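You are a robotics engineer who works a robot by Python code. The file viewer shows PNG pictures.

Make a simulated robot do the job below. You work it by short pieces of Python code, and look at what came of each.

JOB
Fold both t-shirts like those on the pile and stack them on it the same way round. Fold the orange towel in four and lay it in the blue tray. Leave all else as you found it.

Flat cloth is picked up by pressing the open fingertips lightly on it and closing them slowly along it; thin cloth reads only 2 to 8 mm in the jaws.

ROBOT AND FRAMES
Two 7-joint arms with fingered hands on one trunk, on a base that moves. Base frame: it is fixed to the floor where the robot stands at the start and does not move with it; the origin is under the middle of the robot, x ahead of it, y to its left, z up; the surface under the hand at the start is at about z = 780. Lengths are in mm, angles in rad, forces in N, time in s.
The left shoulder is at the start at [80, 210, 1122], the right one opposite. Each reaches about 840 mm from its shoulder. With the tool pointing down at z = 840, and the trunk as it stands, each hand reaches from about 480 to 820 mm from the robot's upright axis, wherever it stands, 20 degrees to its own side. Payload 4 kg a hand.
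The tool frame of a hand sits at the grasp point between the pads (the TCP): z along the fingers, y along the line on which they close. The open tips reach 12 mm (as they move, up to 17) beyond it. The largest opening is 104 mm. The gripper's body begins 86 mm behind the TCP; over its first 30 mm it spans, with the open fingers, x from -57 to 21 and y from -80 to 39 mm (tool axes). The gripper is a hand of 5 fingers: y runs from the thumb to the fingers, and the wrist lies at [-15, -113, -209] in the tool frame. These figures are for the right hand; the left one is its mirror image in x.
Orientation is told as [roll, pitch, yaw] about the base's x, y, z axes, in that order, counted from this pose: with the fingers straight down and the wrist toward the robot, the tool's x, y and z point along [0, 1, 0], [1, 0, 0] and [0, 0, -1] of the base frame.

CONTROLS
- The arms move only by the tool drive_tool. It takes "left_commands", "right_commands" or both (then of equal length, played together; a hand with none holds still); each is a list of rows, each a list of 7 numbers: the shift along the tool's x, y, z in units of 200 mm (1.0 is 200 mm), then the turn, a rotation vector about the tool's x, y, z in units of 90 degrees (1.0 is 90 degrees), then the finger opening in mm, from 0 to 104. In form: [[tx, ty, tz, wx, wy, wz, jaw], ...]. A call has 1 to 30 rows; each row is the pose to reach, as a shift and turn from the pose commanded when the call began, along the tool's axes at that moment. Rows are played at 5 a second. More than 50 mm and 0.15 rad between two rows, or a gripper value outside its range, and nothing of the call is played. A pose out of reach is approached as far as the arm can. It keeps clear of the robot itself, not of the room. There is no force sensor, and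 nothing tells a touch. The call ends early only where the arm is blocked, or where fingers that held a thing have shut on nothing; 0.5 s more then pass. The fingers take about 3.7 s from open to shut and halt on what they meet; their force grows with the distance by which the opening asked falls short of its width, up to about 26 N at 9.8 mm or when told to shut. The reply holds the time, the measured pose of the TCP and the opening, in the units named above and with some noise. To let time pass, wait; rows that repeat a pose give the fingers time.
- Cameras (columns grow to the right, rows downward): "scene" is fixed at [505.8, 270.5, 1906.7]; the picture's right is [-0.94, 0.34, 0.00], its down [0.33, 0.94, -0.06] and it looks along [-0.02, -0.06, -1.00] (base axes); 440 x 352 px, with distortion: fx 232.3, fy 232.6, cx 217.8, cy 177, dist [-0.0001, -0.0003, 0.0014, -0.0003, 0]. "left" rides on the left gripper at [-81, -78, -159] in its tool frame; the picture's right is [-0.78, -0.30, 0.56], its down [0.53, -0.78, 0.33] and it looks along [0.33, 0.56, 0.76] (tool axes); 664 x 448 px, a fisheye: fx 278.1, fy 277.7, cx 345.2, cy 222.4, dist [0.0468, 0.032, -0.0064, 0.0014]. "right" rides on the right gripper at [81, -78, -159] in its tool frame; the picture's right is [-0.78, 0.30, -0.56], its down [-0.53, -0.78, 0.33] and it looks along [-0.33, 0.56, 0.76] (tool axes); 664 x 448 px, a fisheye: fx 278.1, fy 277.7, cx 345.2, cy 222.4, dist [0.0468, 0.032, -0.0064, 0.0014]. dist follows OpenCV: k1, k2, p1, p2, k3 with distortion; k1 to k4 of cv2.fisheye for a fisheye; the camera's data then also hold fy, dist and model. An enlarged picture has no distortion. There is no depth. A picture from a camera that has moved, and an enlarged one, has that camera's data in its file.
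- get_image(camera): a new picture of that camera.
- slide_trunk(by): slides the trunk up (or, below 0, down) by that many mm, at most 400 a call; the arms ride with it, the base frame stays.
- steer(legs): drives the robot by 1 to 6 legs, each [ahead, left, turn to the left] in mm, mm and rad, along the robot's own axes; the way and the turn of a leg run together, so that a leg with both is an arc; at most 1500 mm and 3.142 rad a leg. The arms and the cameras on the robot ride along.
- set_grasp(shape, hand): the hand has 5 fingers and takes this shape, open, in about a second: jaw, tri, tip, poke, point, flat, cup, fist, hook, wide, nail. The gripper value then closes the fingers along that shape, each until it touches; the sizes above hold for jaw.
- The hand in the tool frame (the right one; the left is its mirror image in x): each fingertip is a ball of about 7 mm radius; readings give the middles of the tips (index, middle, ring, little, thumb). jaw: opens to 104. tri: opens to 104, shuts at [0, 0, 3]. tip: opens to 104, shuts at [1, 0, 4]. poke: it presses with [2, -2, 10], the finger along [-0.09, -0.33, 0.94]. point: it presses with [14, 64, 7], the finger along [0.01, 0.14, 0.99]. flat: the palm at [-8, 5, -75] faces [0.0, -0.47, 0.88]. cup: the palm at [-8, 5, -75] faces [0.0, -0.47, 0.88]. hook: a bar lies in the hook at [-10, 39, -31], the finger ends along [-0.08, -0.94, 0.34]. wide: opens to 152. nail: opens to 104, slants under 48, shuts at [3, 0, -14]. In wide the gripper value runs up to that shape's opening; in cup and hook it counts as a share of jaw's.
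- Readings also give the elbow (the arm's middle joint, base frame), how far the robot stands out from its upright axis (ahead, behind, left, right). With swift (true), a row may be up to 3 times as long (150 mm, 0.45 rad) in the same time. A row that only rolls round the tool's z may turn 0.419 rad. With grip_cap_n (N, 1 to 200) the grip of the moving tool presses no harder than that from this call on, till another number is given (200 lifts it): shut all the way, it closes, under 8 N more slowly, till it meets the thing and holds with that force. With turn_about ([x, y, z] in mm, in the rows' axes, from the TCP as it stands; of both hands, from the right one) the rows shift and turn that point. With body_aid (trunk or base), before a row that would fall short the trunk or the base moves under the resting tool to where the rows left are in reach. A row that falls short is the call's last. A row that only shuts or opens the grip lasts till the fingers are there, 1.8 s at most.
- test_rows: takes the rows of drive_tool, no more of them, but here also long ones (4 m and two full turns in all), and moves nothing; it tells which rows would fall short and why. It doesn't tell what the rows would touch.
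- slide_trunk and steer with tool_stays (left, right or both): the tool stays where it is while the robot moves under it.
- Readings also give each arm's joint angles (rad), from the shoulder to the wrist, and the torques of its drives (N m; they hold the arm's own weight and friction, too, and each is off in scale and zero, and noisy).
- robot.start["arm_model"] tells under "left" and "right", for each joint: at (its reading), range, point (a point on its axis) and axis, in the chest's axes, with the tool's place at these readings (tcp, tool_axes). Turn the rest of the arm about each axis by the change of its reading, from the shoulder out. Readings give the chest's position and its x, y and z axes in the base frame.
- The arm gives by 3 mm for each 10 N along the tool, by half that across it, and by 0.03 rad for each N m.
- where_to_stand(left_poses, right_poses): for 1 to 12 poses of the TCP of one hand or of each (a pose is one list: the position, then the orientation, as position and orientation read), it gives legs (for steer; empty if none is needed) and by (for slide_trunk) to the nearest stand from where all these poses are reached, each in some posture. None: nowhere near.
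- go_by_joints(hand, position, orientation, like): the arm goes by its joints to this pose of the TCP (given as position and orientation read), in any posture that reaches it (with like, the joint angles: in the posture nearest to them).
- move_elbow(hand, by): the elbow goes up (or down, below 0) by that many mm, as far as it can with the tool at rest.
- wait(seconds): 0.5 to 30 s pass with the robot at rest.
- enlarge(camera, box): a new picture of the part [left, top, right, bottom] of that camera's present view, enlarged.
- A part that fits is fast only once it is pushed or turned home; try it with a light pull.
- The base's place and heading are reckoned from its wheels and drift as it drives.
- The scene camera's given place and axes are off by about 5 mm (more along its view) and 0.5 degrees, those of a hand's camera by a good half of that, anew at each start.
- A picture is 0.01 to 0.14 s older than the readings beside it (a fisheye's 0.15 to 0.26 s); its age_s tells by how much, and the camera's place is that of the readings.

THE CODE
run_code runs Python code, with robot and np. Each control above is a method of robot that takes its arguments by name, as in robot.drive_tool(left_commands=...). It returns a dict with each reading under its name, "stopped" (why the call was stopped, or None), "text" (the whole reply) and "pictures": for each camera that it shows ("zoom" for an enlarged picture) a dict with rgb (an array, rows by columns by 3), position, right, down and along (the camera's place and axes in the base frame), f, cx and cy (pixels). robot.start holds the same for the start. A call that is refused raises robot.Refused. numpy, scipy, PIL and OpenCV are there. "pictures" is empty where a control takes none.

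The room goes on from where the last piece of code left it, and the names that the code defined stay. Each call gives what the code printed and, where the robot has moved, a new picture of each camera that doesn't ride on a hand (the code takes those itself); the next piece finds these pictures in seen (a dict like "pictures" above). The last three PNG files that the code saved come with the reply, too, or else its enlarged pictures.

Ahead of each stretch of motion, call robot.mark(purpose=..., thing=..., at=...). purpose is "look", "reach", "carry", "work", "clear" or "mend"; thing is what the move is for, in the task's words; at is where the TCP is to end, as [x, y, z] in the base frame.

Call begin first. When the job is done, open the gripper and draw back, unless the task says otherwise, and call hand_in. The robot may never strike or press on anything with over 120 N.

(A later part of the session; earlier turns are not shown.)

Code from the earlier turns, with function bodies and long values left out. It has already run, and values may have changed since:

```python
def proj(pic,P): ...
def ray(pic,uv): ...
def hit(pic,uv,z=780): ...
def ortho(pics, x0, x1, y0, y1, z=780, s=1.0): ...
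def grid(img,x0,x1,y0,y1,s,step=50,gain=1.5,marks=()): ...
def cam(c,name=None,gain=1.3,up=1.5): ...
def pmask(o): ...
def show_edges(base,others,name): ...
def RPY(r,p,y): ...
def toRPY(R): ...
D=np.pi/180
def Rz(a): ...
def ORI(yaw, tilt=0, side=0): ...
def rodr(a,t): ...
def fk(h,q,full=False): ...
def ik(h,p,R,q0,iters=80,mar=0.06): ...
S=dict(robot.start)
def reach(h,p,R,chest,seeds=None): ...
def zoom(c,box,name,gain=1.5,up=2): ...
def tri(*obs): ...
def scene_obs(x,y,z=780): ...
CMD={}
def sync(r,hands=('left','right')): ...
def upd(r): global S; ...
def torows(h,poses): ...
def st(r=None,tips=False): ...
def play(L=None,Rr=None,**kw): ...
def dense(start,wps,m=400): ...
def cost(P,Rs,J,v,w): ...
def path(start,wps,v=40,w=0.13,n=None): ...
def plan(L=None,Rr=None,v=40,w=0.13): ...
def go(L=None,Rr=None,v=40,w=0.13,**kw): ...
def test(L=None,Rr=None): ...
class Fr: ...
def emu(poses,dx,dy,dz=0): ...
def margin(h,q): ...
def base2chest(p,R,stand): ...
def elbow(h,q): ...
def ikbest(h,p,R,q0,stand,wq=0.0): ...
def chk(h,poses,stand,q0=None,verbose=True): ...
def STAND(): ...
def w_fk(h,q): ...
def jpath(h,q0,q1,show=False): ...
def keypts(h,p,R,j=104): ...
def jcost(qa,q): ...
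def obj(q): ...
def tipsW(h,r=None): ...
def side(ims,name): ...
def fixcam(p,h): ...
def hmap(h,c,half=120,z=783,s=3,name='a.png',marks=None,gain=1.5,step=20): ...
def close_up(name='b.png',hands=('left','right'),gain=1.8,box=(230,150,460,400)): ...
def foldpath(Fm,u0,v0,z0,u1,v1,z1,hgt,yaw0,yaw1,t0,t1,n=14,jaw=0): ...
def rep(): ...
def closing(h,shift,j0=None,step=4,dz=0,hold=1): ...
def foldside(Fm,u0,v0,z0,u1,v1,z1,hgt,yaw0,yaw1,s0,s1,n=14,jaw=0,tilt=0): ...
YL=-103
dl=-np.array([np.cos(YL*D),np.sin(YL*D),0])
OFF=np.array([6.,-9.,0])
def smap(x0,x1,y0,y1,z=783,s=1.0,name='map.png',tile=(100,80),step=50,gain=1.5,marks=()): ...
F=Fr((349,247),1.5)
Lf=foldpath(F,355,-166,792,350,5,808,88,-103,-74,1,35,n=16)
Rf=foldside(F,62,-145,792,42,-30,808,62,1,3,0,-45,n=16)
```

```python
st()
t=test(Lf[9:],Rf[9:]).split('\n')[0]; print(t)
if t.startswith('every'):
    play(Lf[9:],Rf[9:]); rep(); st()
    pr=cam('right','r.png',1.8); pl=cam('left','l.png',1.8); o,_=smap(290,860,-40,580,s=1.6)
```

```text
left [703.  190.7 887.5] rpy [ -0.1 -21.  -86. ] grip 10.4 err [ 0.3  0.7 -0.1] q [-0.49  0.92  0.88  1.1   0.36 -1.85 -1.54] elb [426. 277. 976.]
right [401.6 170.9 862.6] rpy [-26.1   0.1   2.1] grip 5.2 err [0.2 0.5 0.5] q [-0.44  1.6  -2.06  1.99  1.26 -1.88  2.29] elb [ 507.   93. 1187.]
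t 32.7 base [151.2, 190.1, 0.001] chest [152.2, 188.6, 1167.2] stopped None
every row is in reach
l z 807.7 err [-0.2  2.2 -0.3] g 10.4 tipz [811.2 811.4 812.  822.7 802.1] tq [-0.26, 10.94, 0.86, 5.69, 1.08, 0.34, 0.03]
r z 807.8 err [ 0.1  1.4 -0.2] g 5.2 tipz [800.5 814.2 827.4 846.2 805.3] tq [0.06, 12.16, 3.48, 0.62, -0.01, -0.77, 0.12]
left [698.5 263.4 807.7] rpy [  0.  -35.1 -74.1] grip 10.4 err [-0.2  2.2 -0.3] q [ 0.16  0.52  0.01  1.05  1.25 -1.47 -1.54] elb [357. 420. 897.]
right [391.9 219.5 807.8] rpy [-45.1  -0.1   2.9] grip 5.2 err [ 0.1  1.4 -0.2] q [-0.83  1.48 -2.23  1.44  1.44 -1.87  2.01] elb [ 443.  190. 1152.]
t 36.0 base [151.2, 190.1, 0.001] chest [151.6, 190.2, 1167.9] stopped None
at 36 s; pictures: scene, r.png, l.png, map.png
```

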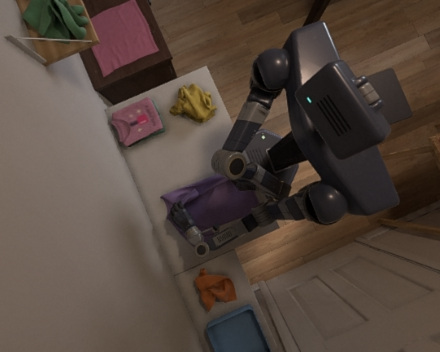

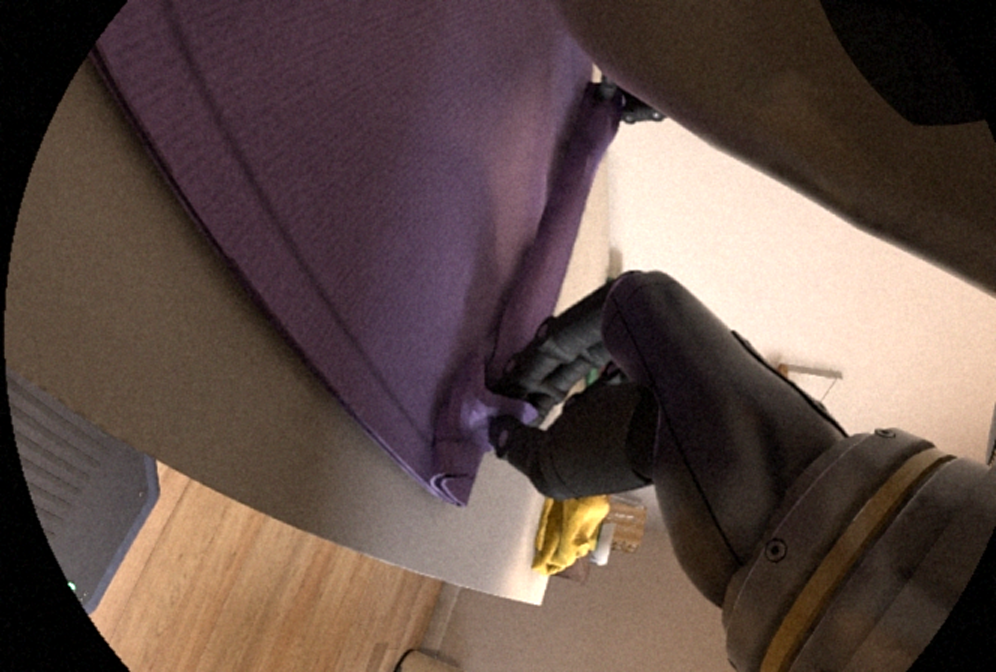

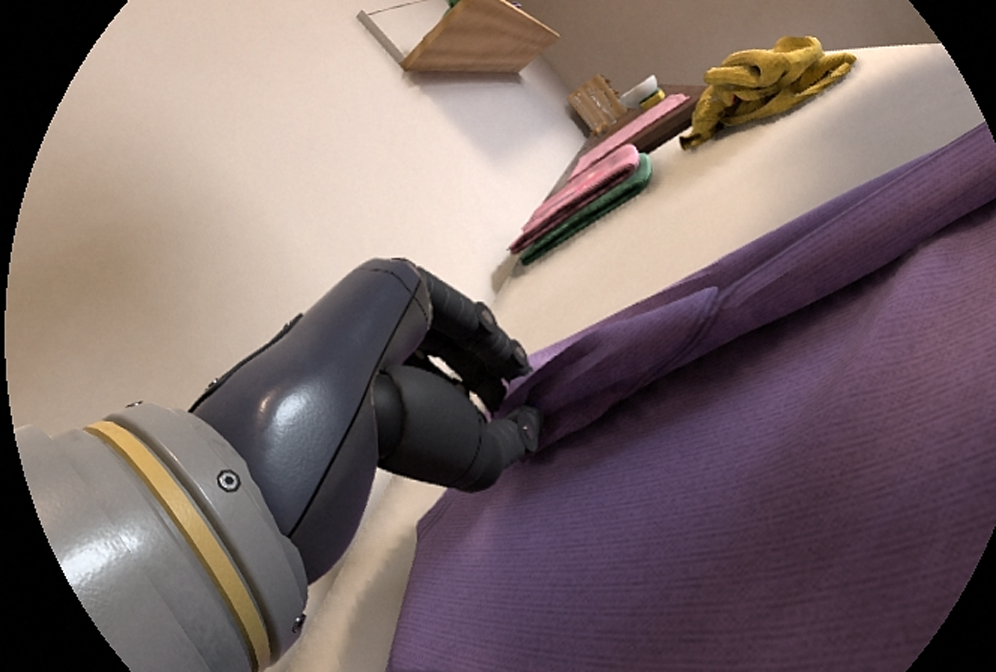

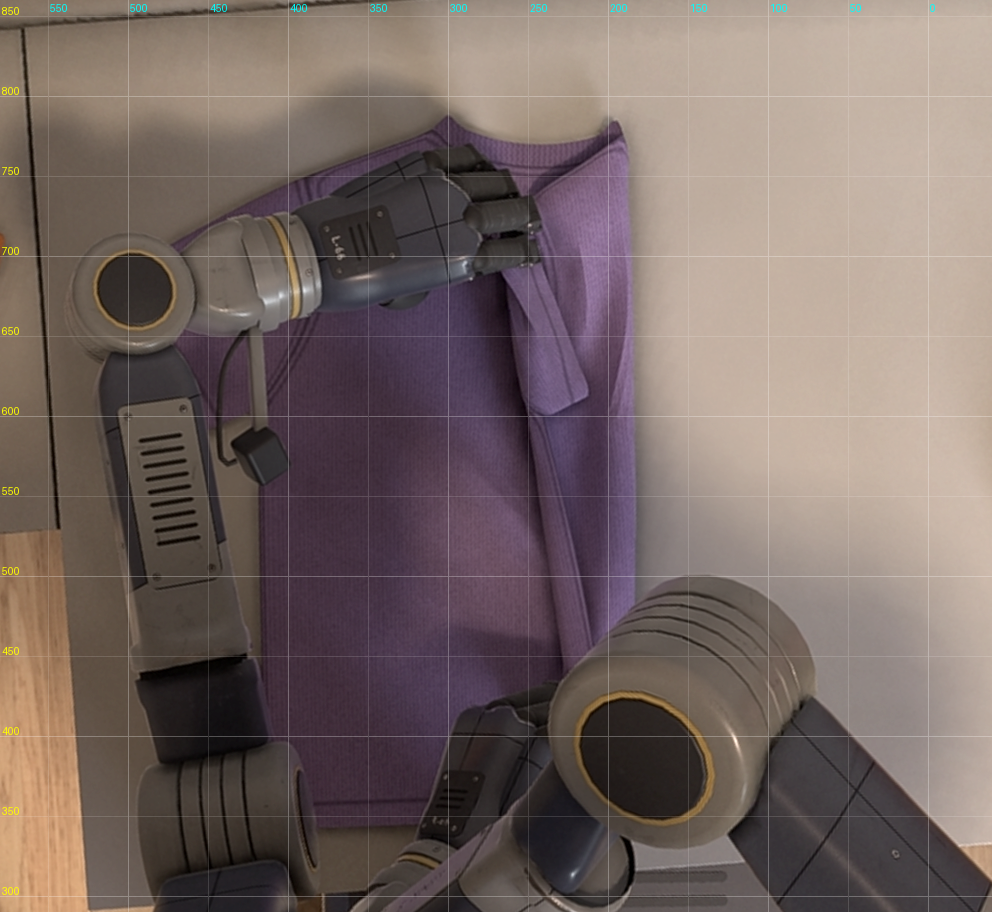

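```python
robot.mark(purpose='mend',thing='purple t-shirt',at=F.P(350,-20,826).round().tolist())
a,b=plan([(F.P(350,-25,848),ORI(-78,35),0),(F.P(352,-75,860),ORI(-85,30),0),(F.P(353,-120,838),ORI(-92,25),0)],
         [(F.P(44,-50,840),ORI(3,0,-45),0),(F.P(45,-85,843),ORI(3,0,-42),0),(F.P(46,-118,825),ORI(2,0,-40),0)],v=16,w=0.08)
a2=path(a[-1],[(F.P(352,-80,848),ORI(-85,32),0),(F.P(350,-45,842),ORI(-78,40),0),(F.P(350,-18,826),ORI(-74,45),0)],v=16,n=8)
b2=path(b[-1],[(F.P(45,-90,830),ORI(3,0,-45),0),(F.P(42,-65,828),ORI(3,0,-50),0),(F.P(40,-42,819),ORI(3,0,-55),0)],v=16,n=8)
print(keypts('right',*b2[-1][:2],0)[:,2].round(),keypts('left',*a2[-1][:2],0)[:,2].round())
t=test(a+a2,b+b2).split('\n')[0]; print(t)
if t.startswith('every'):
    play(a+a2,b+b2); rep(); st()
    pr=cam('right','r.png',1.8); pl=cam('left','l.png',1.8); o,_=smap(290,860,-40,580,s=1.6)
```

```text
[812. 826. 842. 865. 818. 915. 851. 932. 868. 844. 951.] [828. 828. 831. 844. 820. 914. 914. 851. 851. 883. 894.]
every row is in reach
l z 825.7 err [-0.2  1.1 -0.3] g 10.4 tipz [831.3 831.1 830.8 840.4 819.2] tq [0.05, 11.28, 1.18, 5.36, 1.22, 0.21, -0.03]
r z 818.9 err [ 0.1  1.3 -0.1] g 5.2 tipz [811.5 826.9 841.7 860.6 816.5] tq [1.21, 12.75, 3.25, 0.97, 0.02, -0.77, 0.23]
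left [699.2 239.3 825.7] rpy [ -0.2 -45.3 -73.7] grip 10.4 err [-0.2  1.1 -0.3] q [ 0.23  0.49 -0.15  1.02  1.52 -1.39 -1.61] elb [349. 431. 893.]
right [390.2 207.4 818.9] rpy [-55.2   0.    3. ] grip 5.2 err [ 0.1  1.3 -0.1] q [-0.88  1.45 -2.26  1.36  1.51 -1.97  1.9 ] elb [ 431.  201. 1144.]
t 40.6 base [151.2, 190.1, 0.001] chest [151.5, 190.2, 1166.8] stopped None
at 41 s; pictures: scene, r.png, l.png, map.png
```

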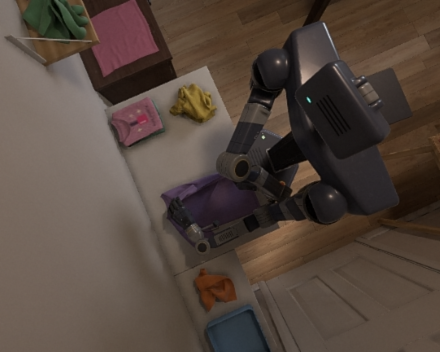

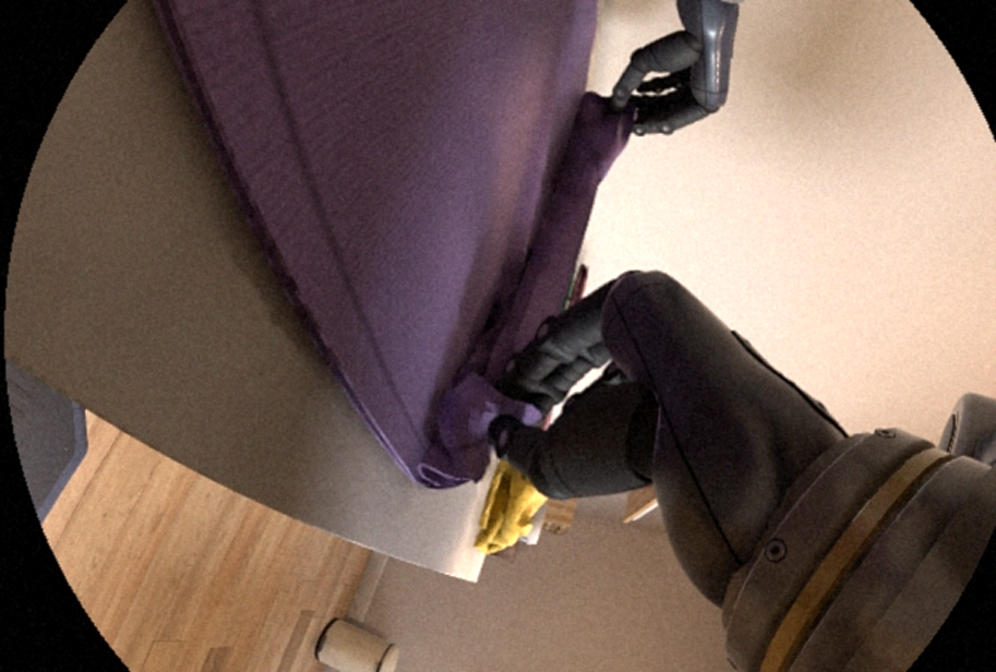

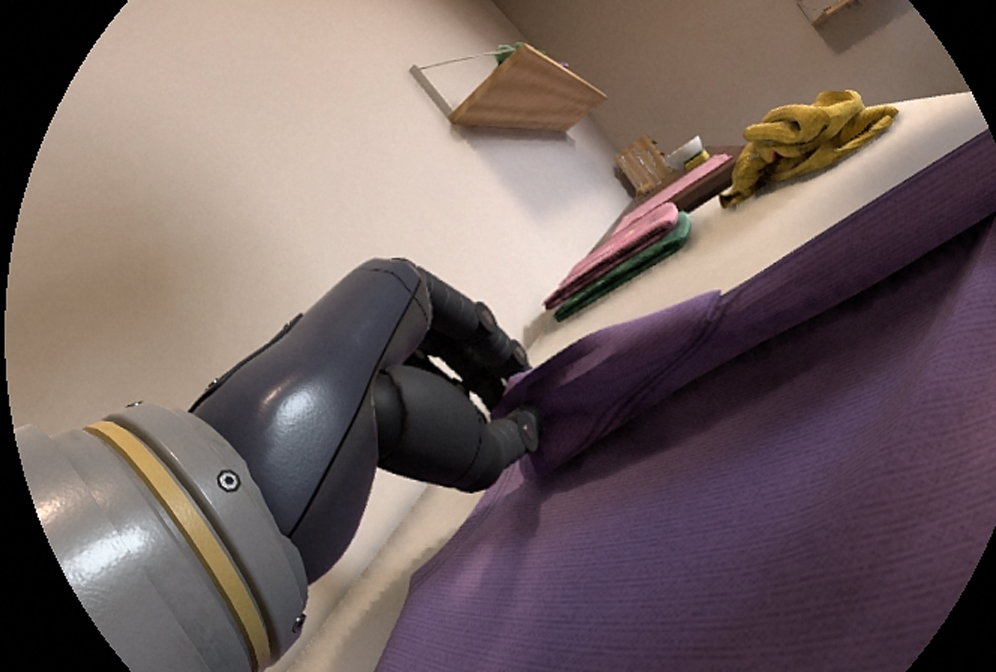

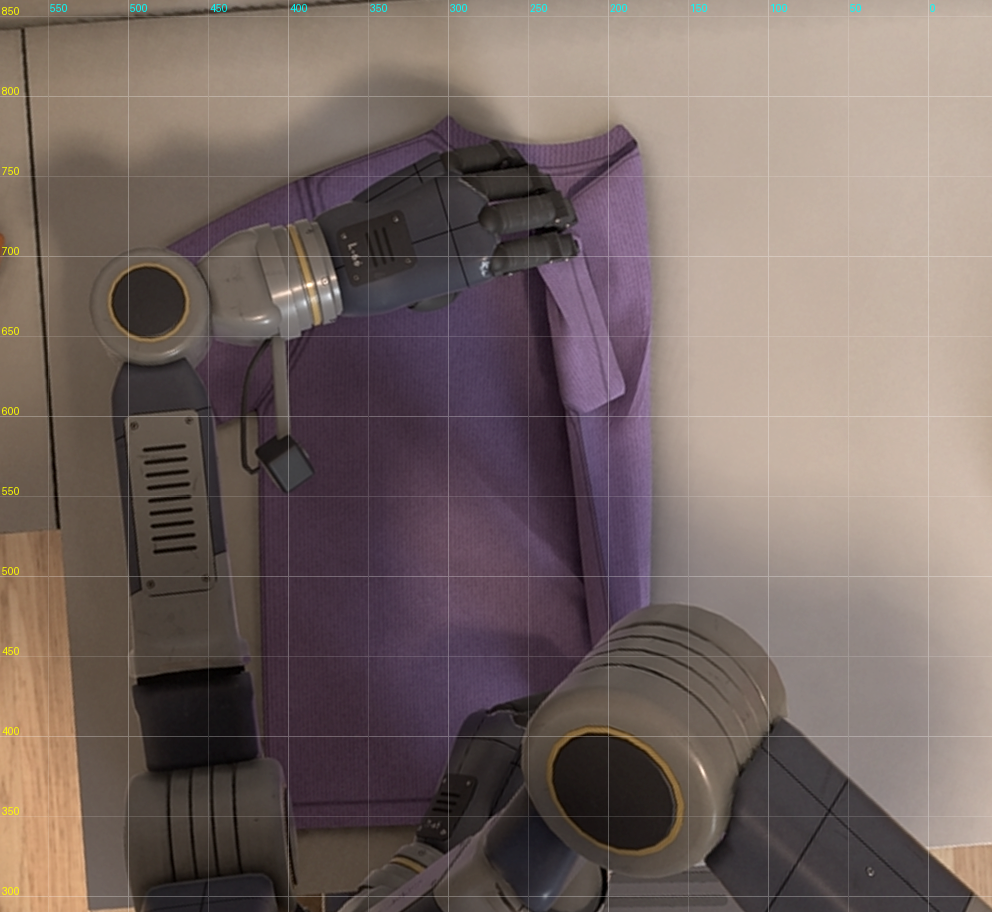

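```python
robot.mark(purpose='clear',thing='purple t-shirt',at=F.P(345,70,880).round().tolist())
a=[(F.P(350,-12,827),ORI(-74,45),14),(F.P(350,-5,828),ORI(-74,45),24),(F.P(350,5,830),ORI(-74,45),34)]
b=[(F.P(40,-37,818),ORI(3,0,-55),12),(F.P(39,-31,817),ORI(3,0,-55),24),(F.P(38,-23,817),ORI(3,0,-55),34)]
a+=path(a[-1],[(F.P(350,45,840),ORI(-74,42),44),(F.P(345,90,880),ORI(-78,20),56)],v=25)
b+=path(b[-1],[(F.P(38,5,826),ORI(3,0,-50),44),(F.P(38,30,880),ORI(3,0,-22),56)],v=25)
t=test(a,b).split('\n')[0]; print(t)
if t.startswith('every'):
    play(a,b); st()
    pr=cam('right','r.png',1.8); pl=cam('left','l.png',1.8); o,_=smap(290,860,-40,580,s=1.6)
```

```text
every row is in reach
left [691.1 345.5 880. ] rpy [  0.1 -20.1 -77.8] grip 54.6 err [-0.4 -0.5  0. ] q [ 0.67  0.8  -0.72  1.21  1.47 -1.52 -1.24] elb [380. 536. 946.]
right [386.1 277.7 879.9] rpy [-22.    0.1   3.2] grip 54.6 err [-0.1 -0.3 -0.1] q [-0.71  1.73 -2.05  1.69  1.42 -1.77  2.19] elb [ 464.  158. 1224.]
t 44.5 base [151.2, 190.1, 0.001] chest [151.6, 190.4, 1166.9] stopped None
at 44 s; pictures: scene, r.png, l.png, map.png
```

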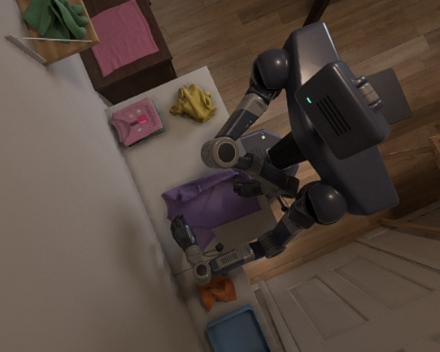

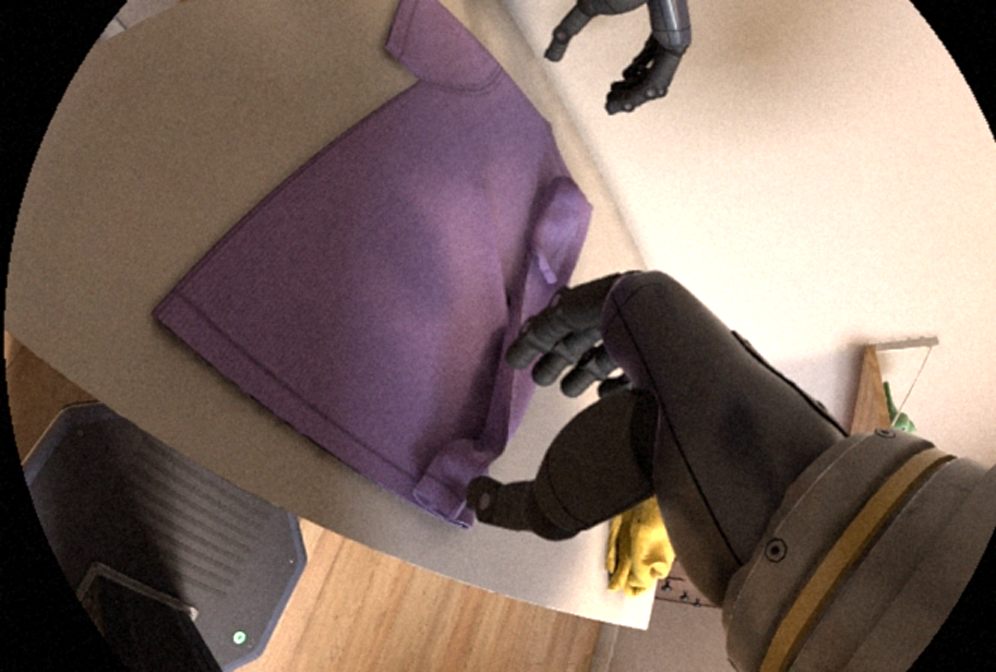

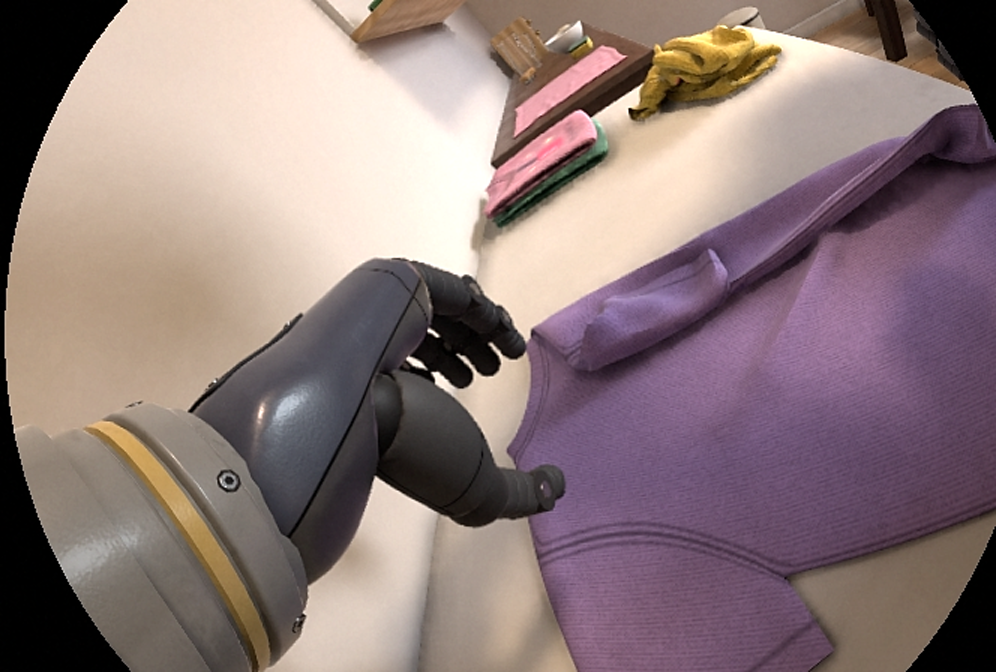

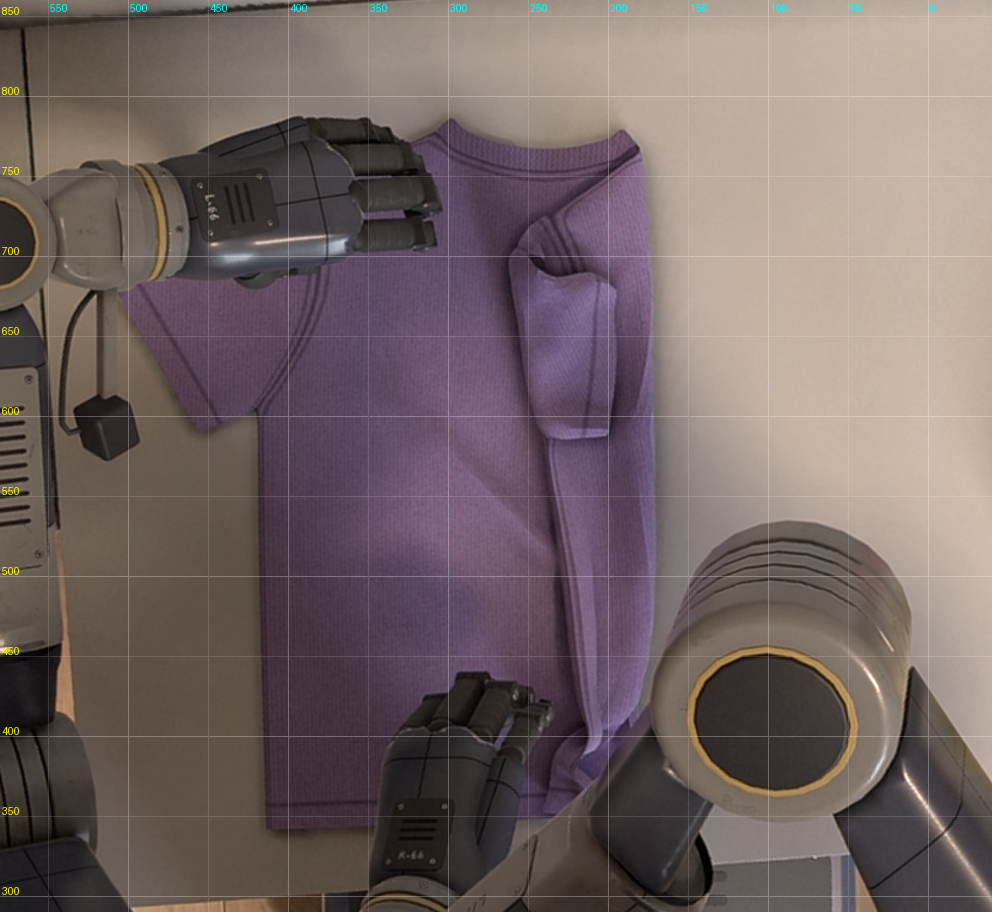

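```python
zR=zoom('right',[250,190,390,370],'a.png',gain=2.0,up=1.4)
zL=zoom('left',[360,50,664,270],'b.png',gain=1.7,up=1.6)
hmap('right',(430,220),half=130,name='c.png',gain=2)
```

```text
at 44 s; pictures: a.png, b.png, c.png
```

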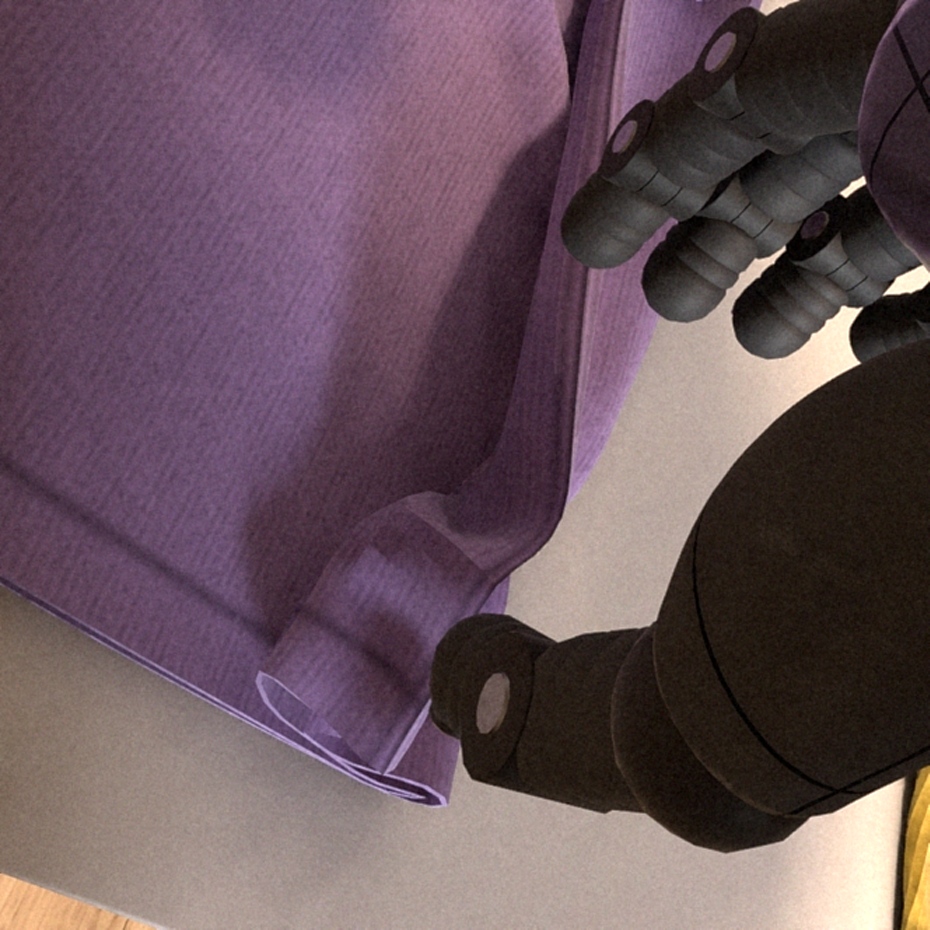

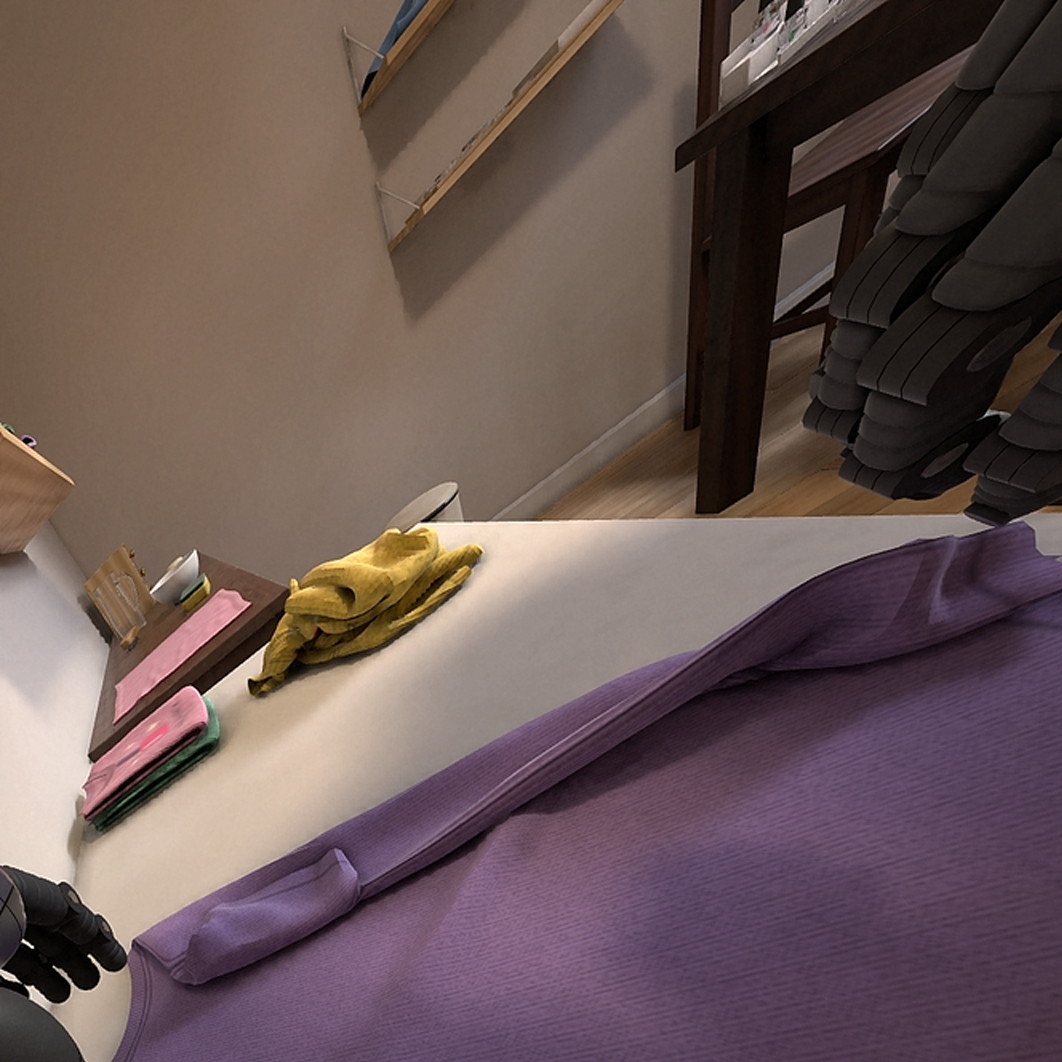

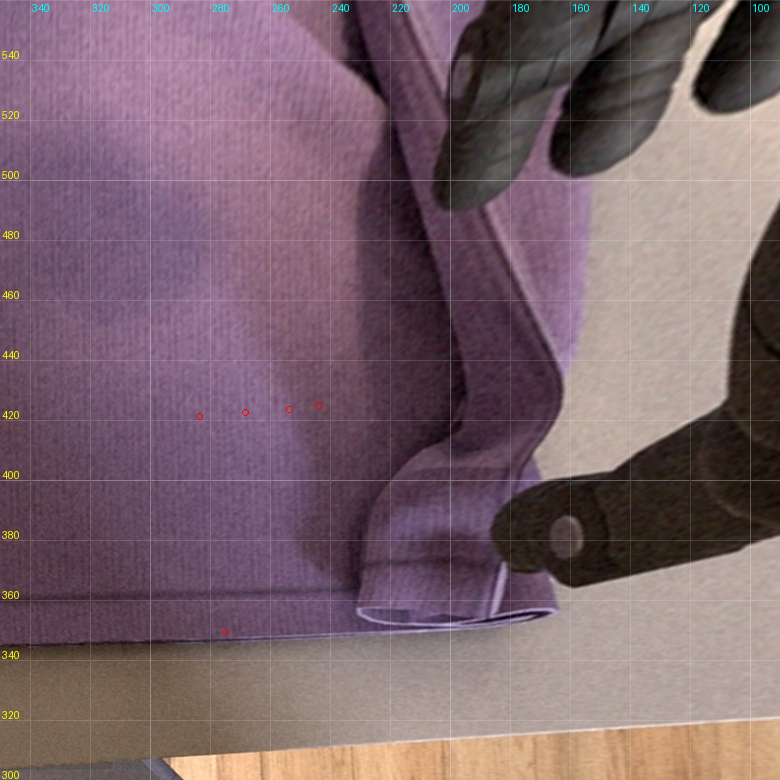

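```python
fixcam(zR,'right'); fixcam(zL,'left')
print('corner',tri((zR,(385/1.4,772/1.4)),(zL,(1022/1.6,522/1.6))))
print('loop',tri((zR,(260/1.4,678/1.4)),(zL,(1061/1.6,580/1.6))))
for a_,b_ in [((560,515),(860,558)),((500,580),(945,537)),((578,300),(740,630)),((600,120),(600,720))]:
    print(tri((zR,(a_[0]/1.4,a_[1]/1.4)),(zL,(b_[0]/1.6,b_[1]/1.6))))
```

```text
corner (array([349.9, 207.3, 802.6]), [0.5, 0.5])
loop (array([355.5, 231.3, 788. ]), [2.0, 2.0])
(array([400.4, 220.8, 832.3]), [1.2, 1.2])
(array([384. , 224.6, 826.8]), [1.4, 1.4])
(array([439.2, 238.5, 836.3]), [2.7, 2.7])
(array([482.8, 247.5, 832.1]), [4.5, 4.5])
at 44 s; pictures: none, as the robot has not moved
```

```python
robot.mark(purpose='work',thing='purple t-shirt',at=[390,285,801])
b=path(CMD['right'],[(np.array([390,200,862.]),ORI(2,1),50),(np.array([390,168,835.]),ORI(2,1),50),(np.array([390,172,810.]),ORI(2,1),50)],v=35)
b+=path(b[-1],[(np.array([390,200,806.]),ORI(2,1),50),(np.array([390,240,803.]),ORI(2,1),50),(np.array([390,285,801.]),ORI(2,1),50)],v=13)
b+=path(b[-1],[(np.array([390,310,820.]),ORI(2,1),50),(np.array([392,350,870.]),ORI(2,1),50)],v=35)
a=path(CMD['left'],[(np.array([690,470,870.]),ORI(-70,1),56)],n=len(b))
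t=test(a,b).split('\n')[0]; print(len(b),t)
if t.startswith('every'):
    play(a,b); st()
    zR=zoom('right',[200,100,480,400],'a.png',gain=2.0,up=1.4); pl=cam('left','l.png',1.8); o,_=smap(290,860,-40,580,s=1.6)
```

```text
17 every row is in reach
left [690.  469.7 869.5] rpy [  0.   -1.3 -70.2] grip 54.6 err [ 0.  -0.3 -0.5] q [ 0.82  0.94 -0.8   1.16  1.29 -1.62 -1.17] elb [378. 580. 978.]
right [391.8 350.2 869.5] rpy [-0.2 -1.1  2.3] grip 49.9 err [-0.2  0.2 -0.5] q [-0.63  1.59 -1.92  1.71  1.06 -1.7   2.35] elb [ 483.  140. 1178.]
t 48.4 base [151.2, 190.1, 0.001] chest [151.8, 190.9, 1166.0] stopped None
at 48 s; pictures: scene, a.png, l.png, map.png
```

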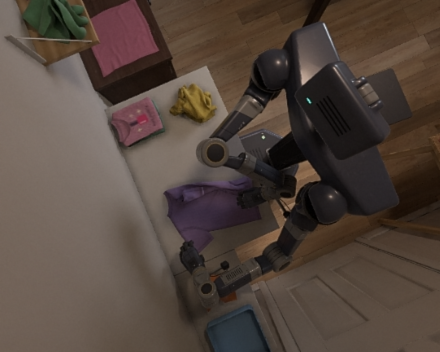

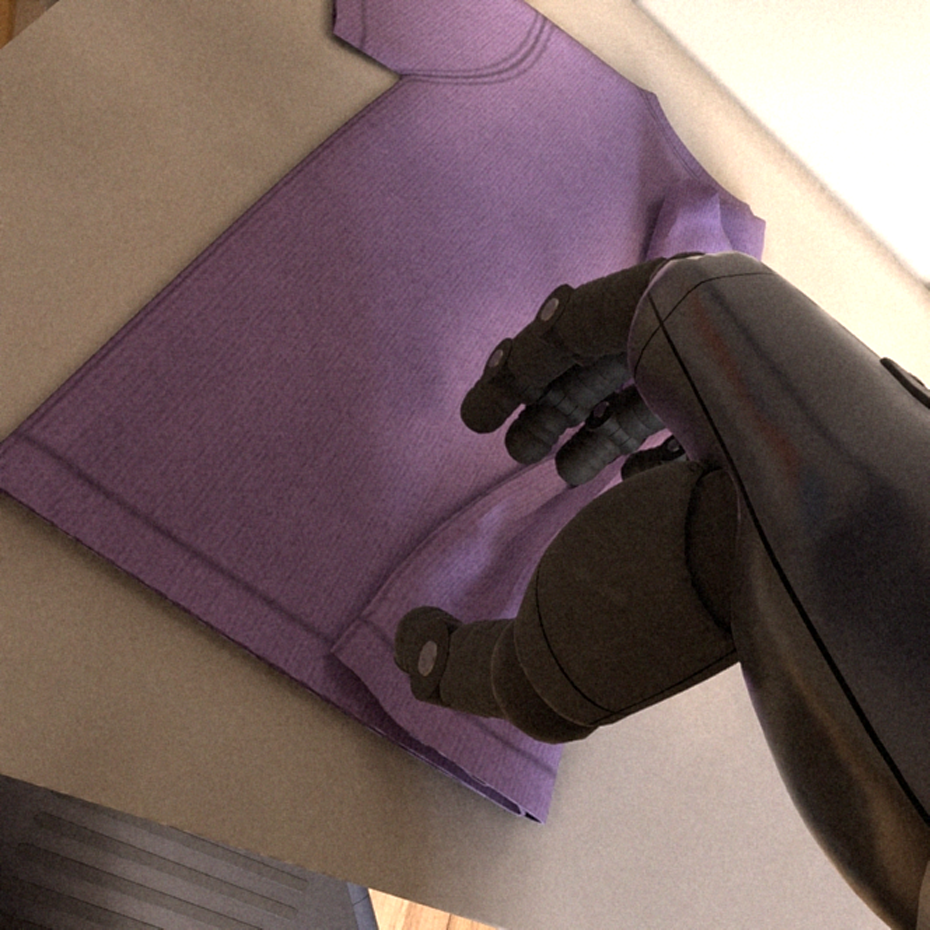

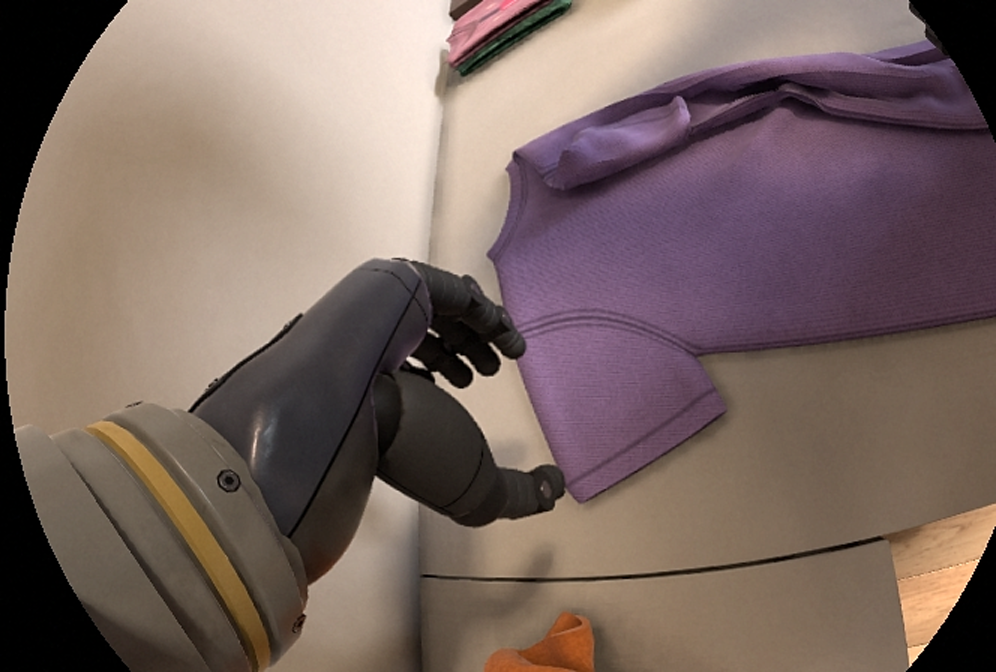

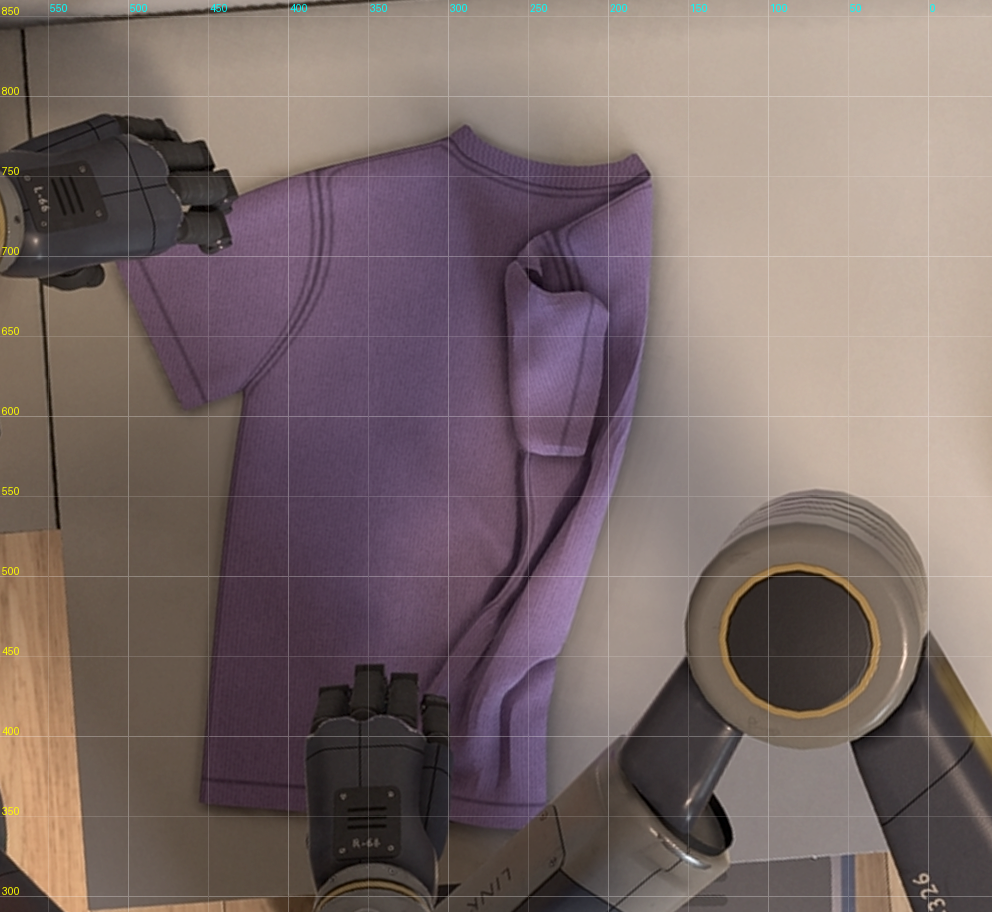

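```python
o,_=smap(320,800,130,480,s=2.4,tile=(74,59),name='a.png',gain=1.9)
zL=zoom('left',[330,0,664,230],'b.png',gain=1.7,up=1.6)
hmap('right',(420,300),half=130,name='c.png',gain=2,z=786)
```

```text
at 48 s; pictures: a.png, b.png, c.png
```

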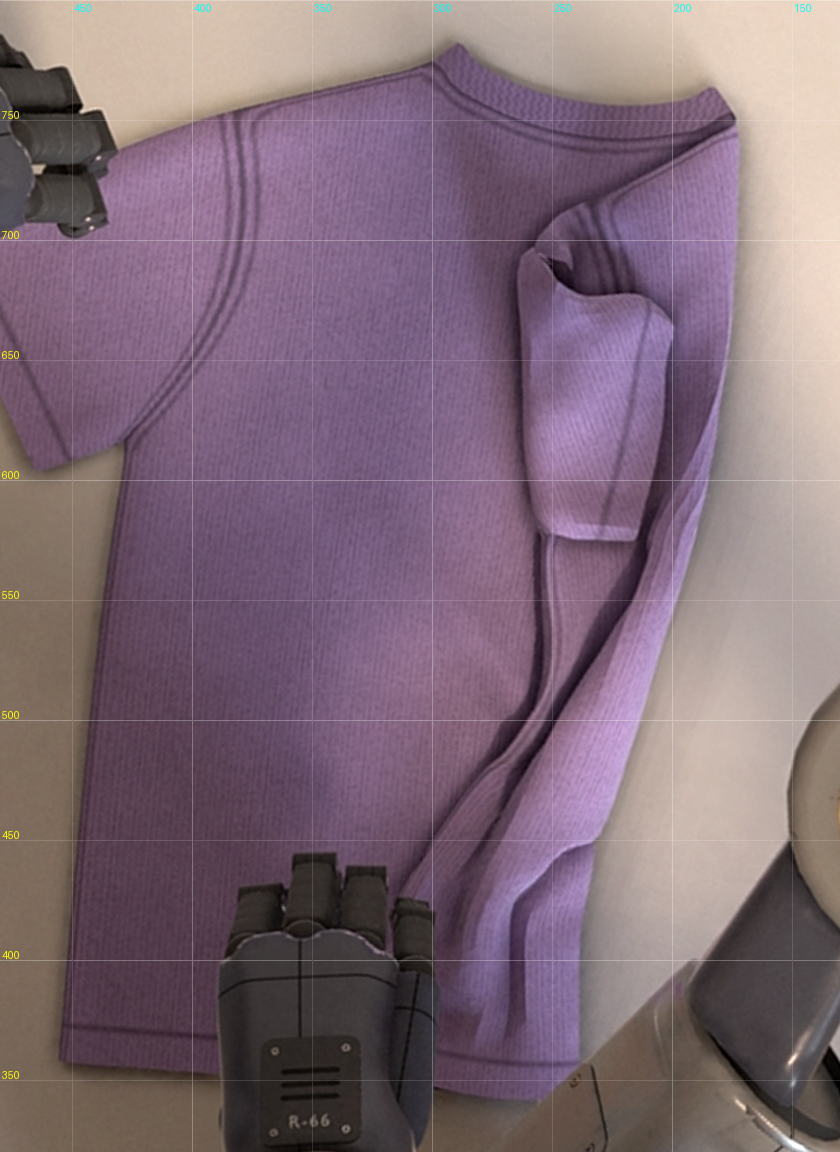

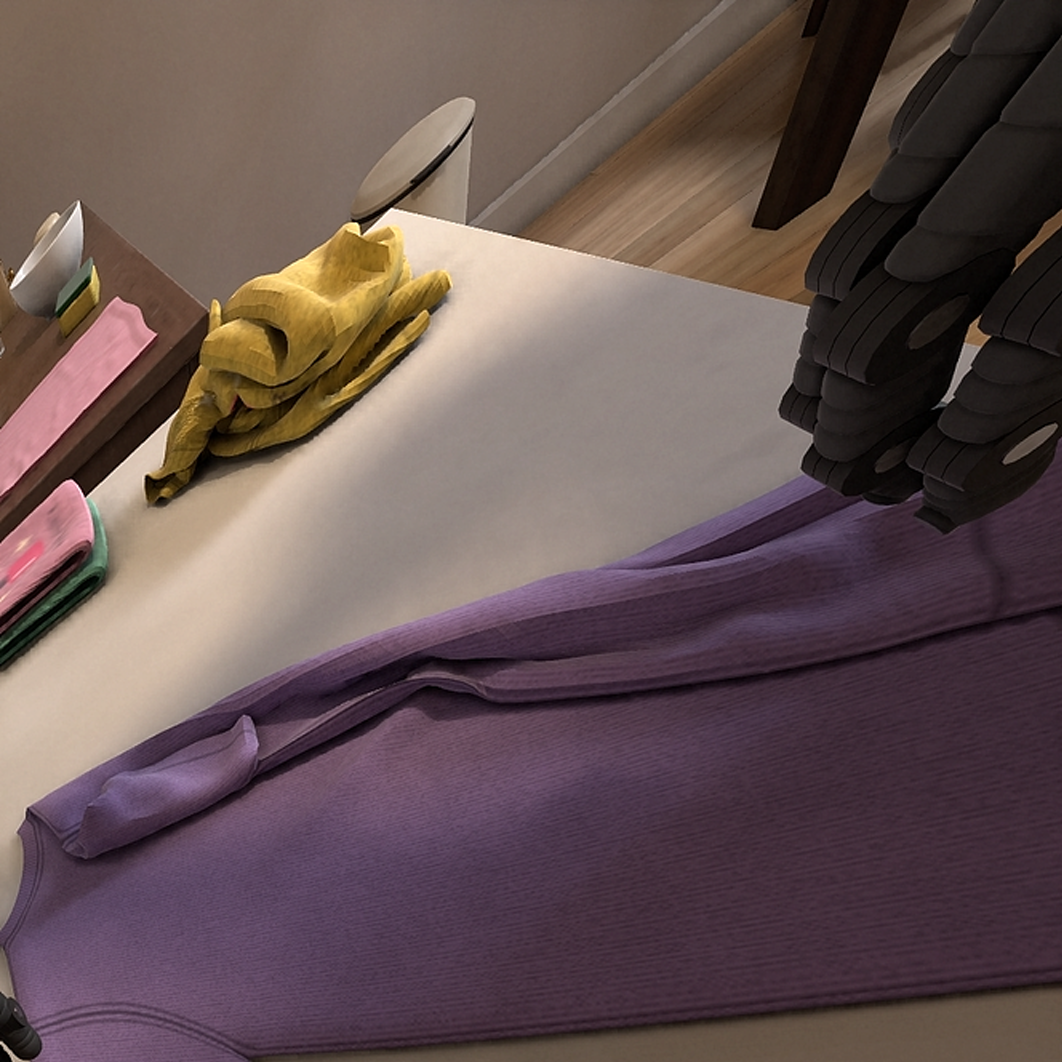

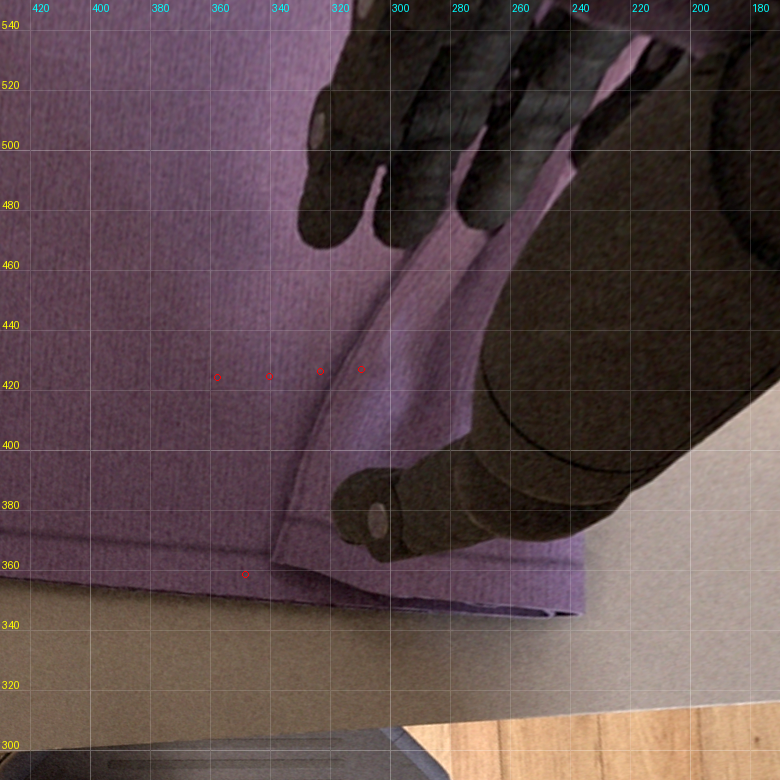

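```python
robot.mark(purpose='mend',thing='purple t-shirt',at=[420,225,796])
Rr_=ORI(-4,0,-14)
a,b=plan([(np.array([560,450,860.]),ORI(-72,1),50),(np.array([445,412,825.]),ORI(-70,1),44),(np.array([440,410,800.]),ORI(-70,1),44)],
         [(np.array([420,285,850.]),Rr_,88),(np.array([424,270,822.]),Rr_,88),(np.array([424,269,804.]),Rr_,88)])
a+=[(np.array([440,410,792.]),ORI(-70,1),44)]; b+=[(np.array([424,268,797.]),Rr_,88)]
b2=path(b[-1],[(np.array([420,228,796.]),Rr_,88)],v=10)
t=test(a+[a[-1]]*len(b2),b+b2).split('\n')[0]; print(t)
if t.startswith('every'):
    play(a,b+b2); rep(); st()
    pr=cam('right','r.png',1.8); pl=cam('left','l.png',1.8); o,_=smap(290,860,-40,580,s=1.6)
```

```text
left hand would fall short: row 8, 9, 10, 11, 12, 13, 14 (row 8: joint 1, 6 at its end (1 is at the shoulder); short by 36.0 mm and 0.0 rad; another posture of the arm reaches the last pose; with body_aid the robot looks for a place from which the rows are in reach)
at 48 s; pictures: scene
```

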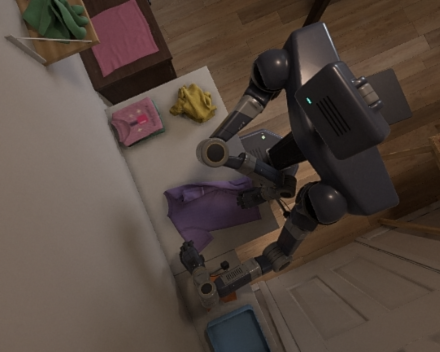

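```python
for px,yw in [(470,-70),(490,-70),(470,-90),(510,-70),(470,-40)]:
    a,b=plan([(np.array([px+80,445,860.]),ORI(yw,1),50),(np.array([px+5,408,825.]),ORI(yw,1),44),(np.array([px,406,800.]),ORI(yw,1),44)],
         [(np.array([420,285,850.]),Rr_,88),(np.array([424,270,822.]),Rr_,88),(np.array([424,269,804.]),Rr_,88)])
    a+=[(np.array([px,406,792.]),ORI(yw,1),44)]; b+=[(np.array([424,268,797.]),Rr_,88)]
    print(px,yw,test(a+[a[-1]]*len(b2),b+b2).split('\n')[0][:150])
```

```text
470 -70 every row is in reach
490 -70 every row is in reach
470 -90 every row is in reach
510 -70 every row is in reach
470 -40 every row is in reach
at 48 s; pictures: scene
```

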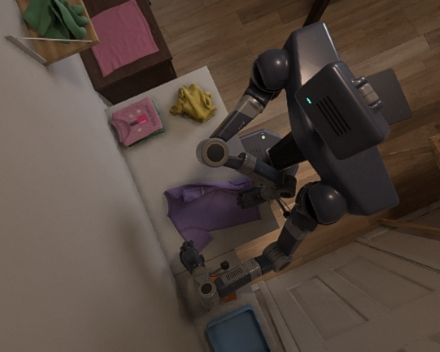

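```python
px,yw=470,-70
a,b=plan([(np.array([px+80,445,860.]),ORI(yw,1),50),(np.array([px+5,402,825.]),ORI(yw,1),44),(np.array([px,400,800.]),ORI(yw,1),44)],
     [(np.array([420,285,850.]),Rr_,88),(np.array([424,270,822.]),Rr_,88),(np.array([424,269,804.]),Rr_,88)])
a+=[(np.array([px,400,792.]),ORI(yw,1),44)]; b+=[(np.array([424,268,797.]),Rr_,88)]
play(a,b+b2); rep(); st()
pr=cam('right','r.png',1.8); pl=cam('left','l.png',1.8); o,_=smap(290,860,-40,580,s=1.6)
```

```text
l z 793.3 err [-0.9 -1.7  1.3] g 45.2 tipz [790.2 790.  793.9 804.9 789.9] tq [-0.29, -1.41, 0.34, 3.23, 0.17, 0.07, -0.03]
r z 796.8 err [0.  0.2 0.8] g 89.4 tipz [792.2 796.4 803.2 822.4 793.6] tq [0.93, 9.4, 2.66, 1.49, 0.25, -0.5, 0.16]
left [469.1 398.3 793.3] rpy [ -0.1  -1.1 -70.3] grip 45.2 err [-0.9 -1.7  1.3] q [ 1.74 -0.07 -1.21  1.98  0.65 -2.01 -1.49] elb [215. 368. 869.]
right [420.  228.2 796.8] rpy [-13.8  -0.2  -3.9] grip 89.4 err [0.  0.2 0.8] q [-0.45  1.46 -2.13  1.79  1.04 -1.7   2.39] elb [ 506.   95. 1145.]
t 51.6 base [151.2, 190.1, 0.001] chest [150.7, 189.8, 1167.9] stopped None
at 52 s; pictures: scene, r.png, l.png, map.png
```

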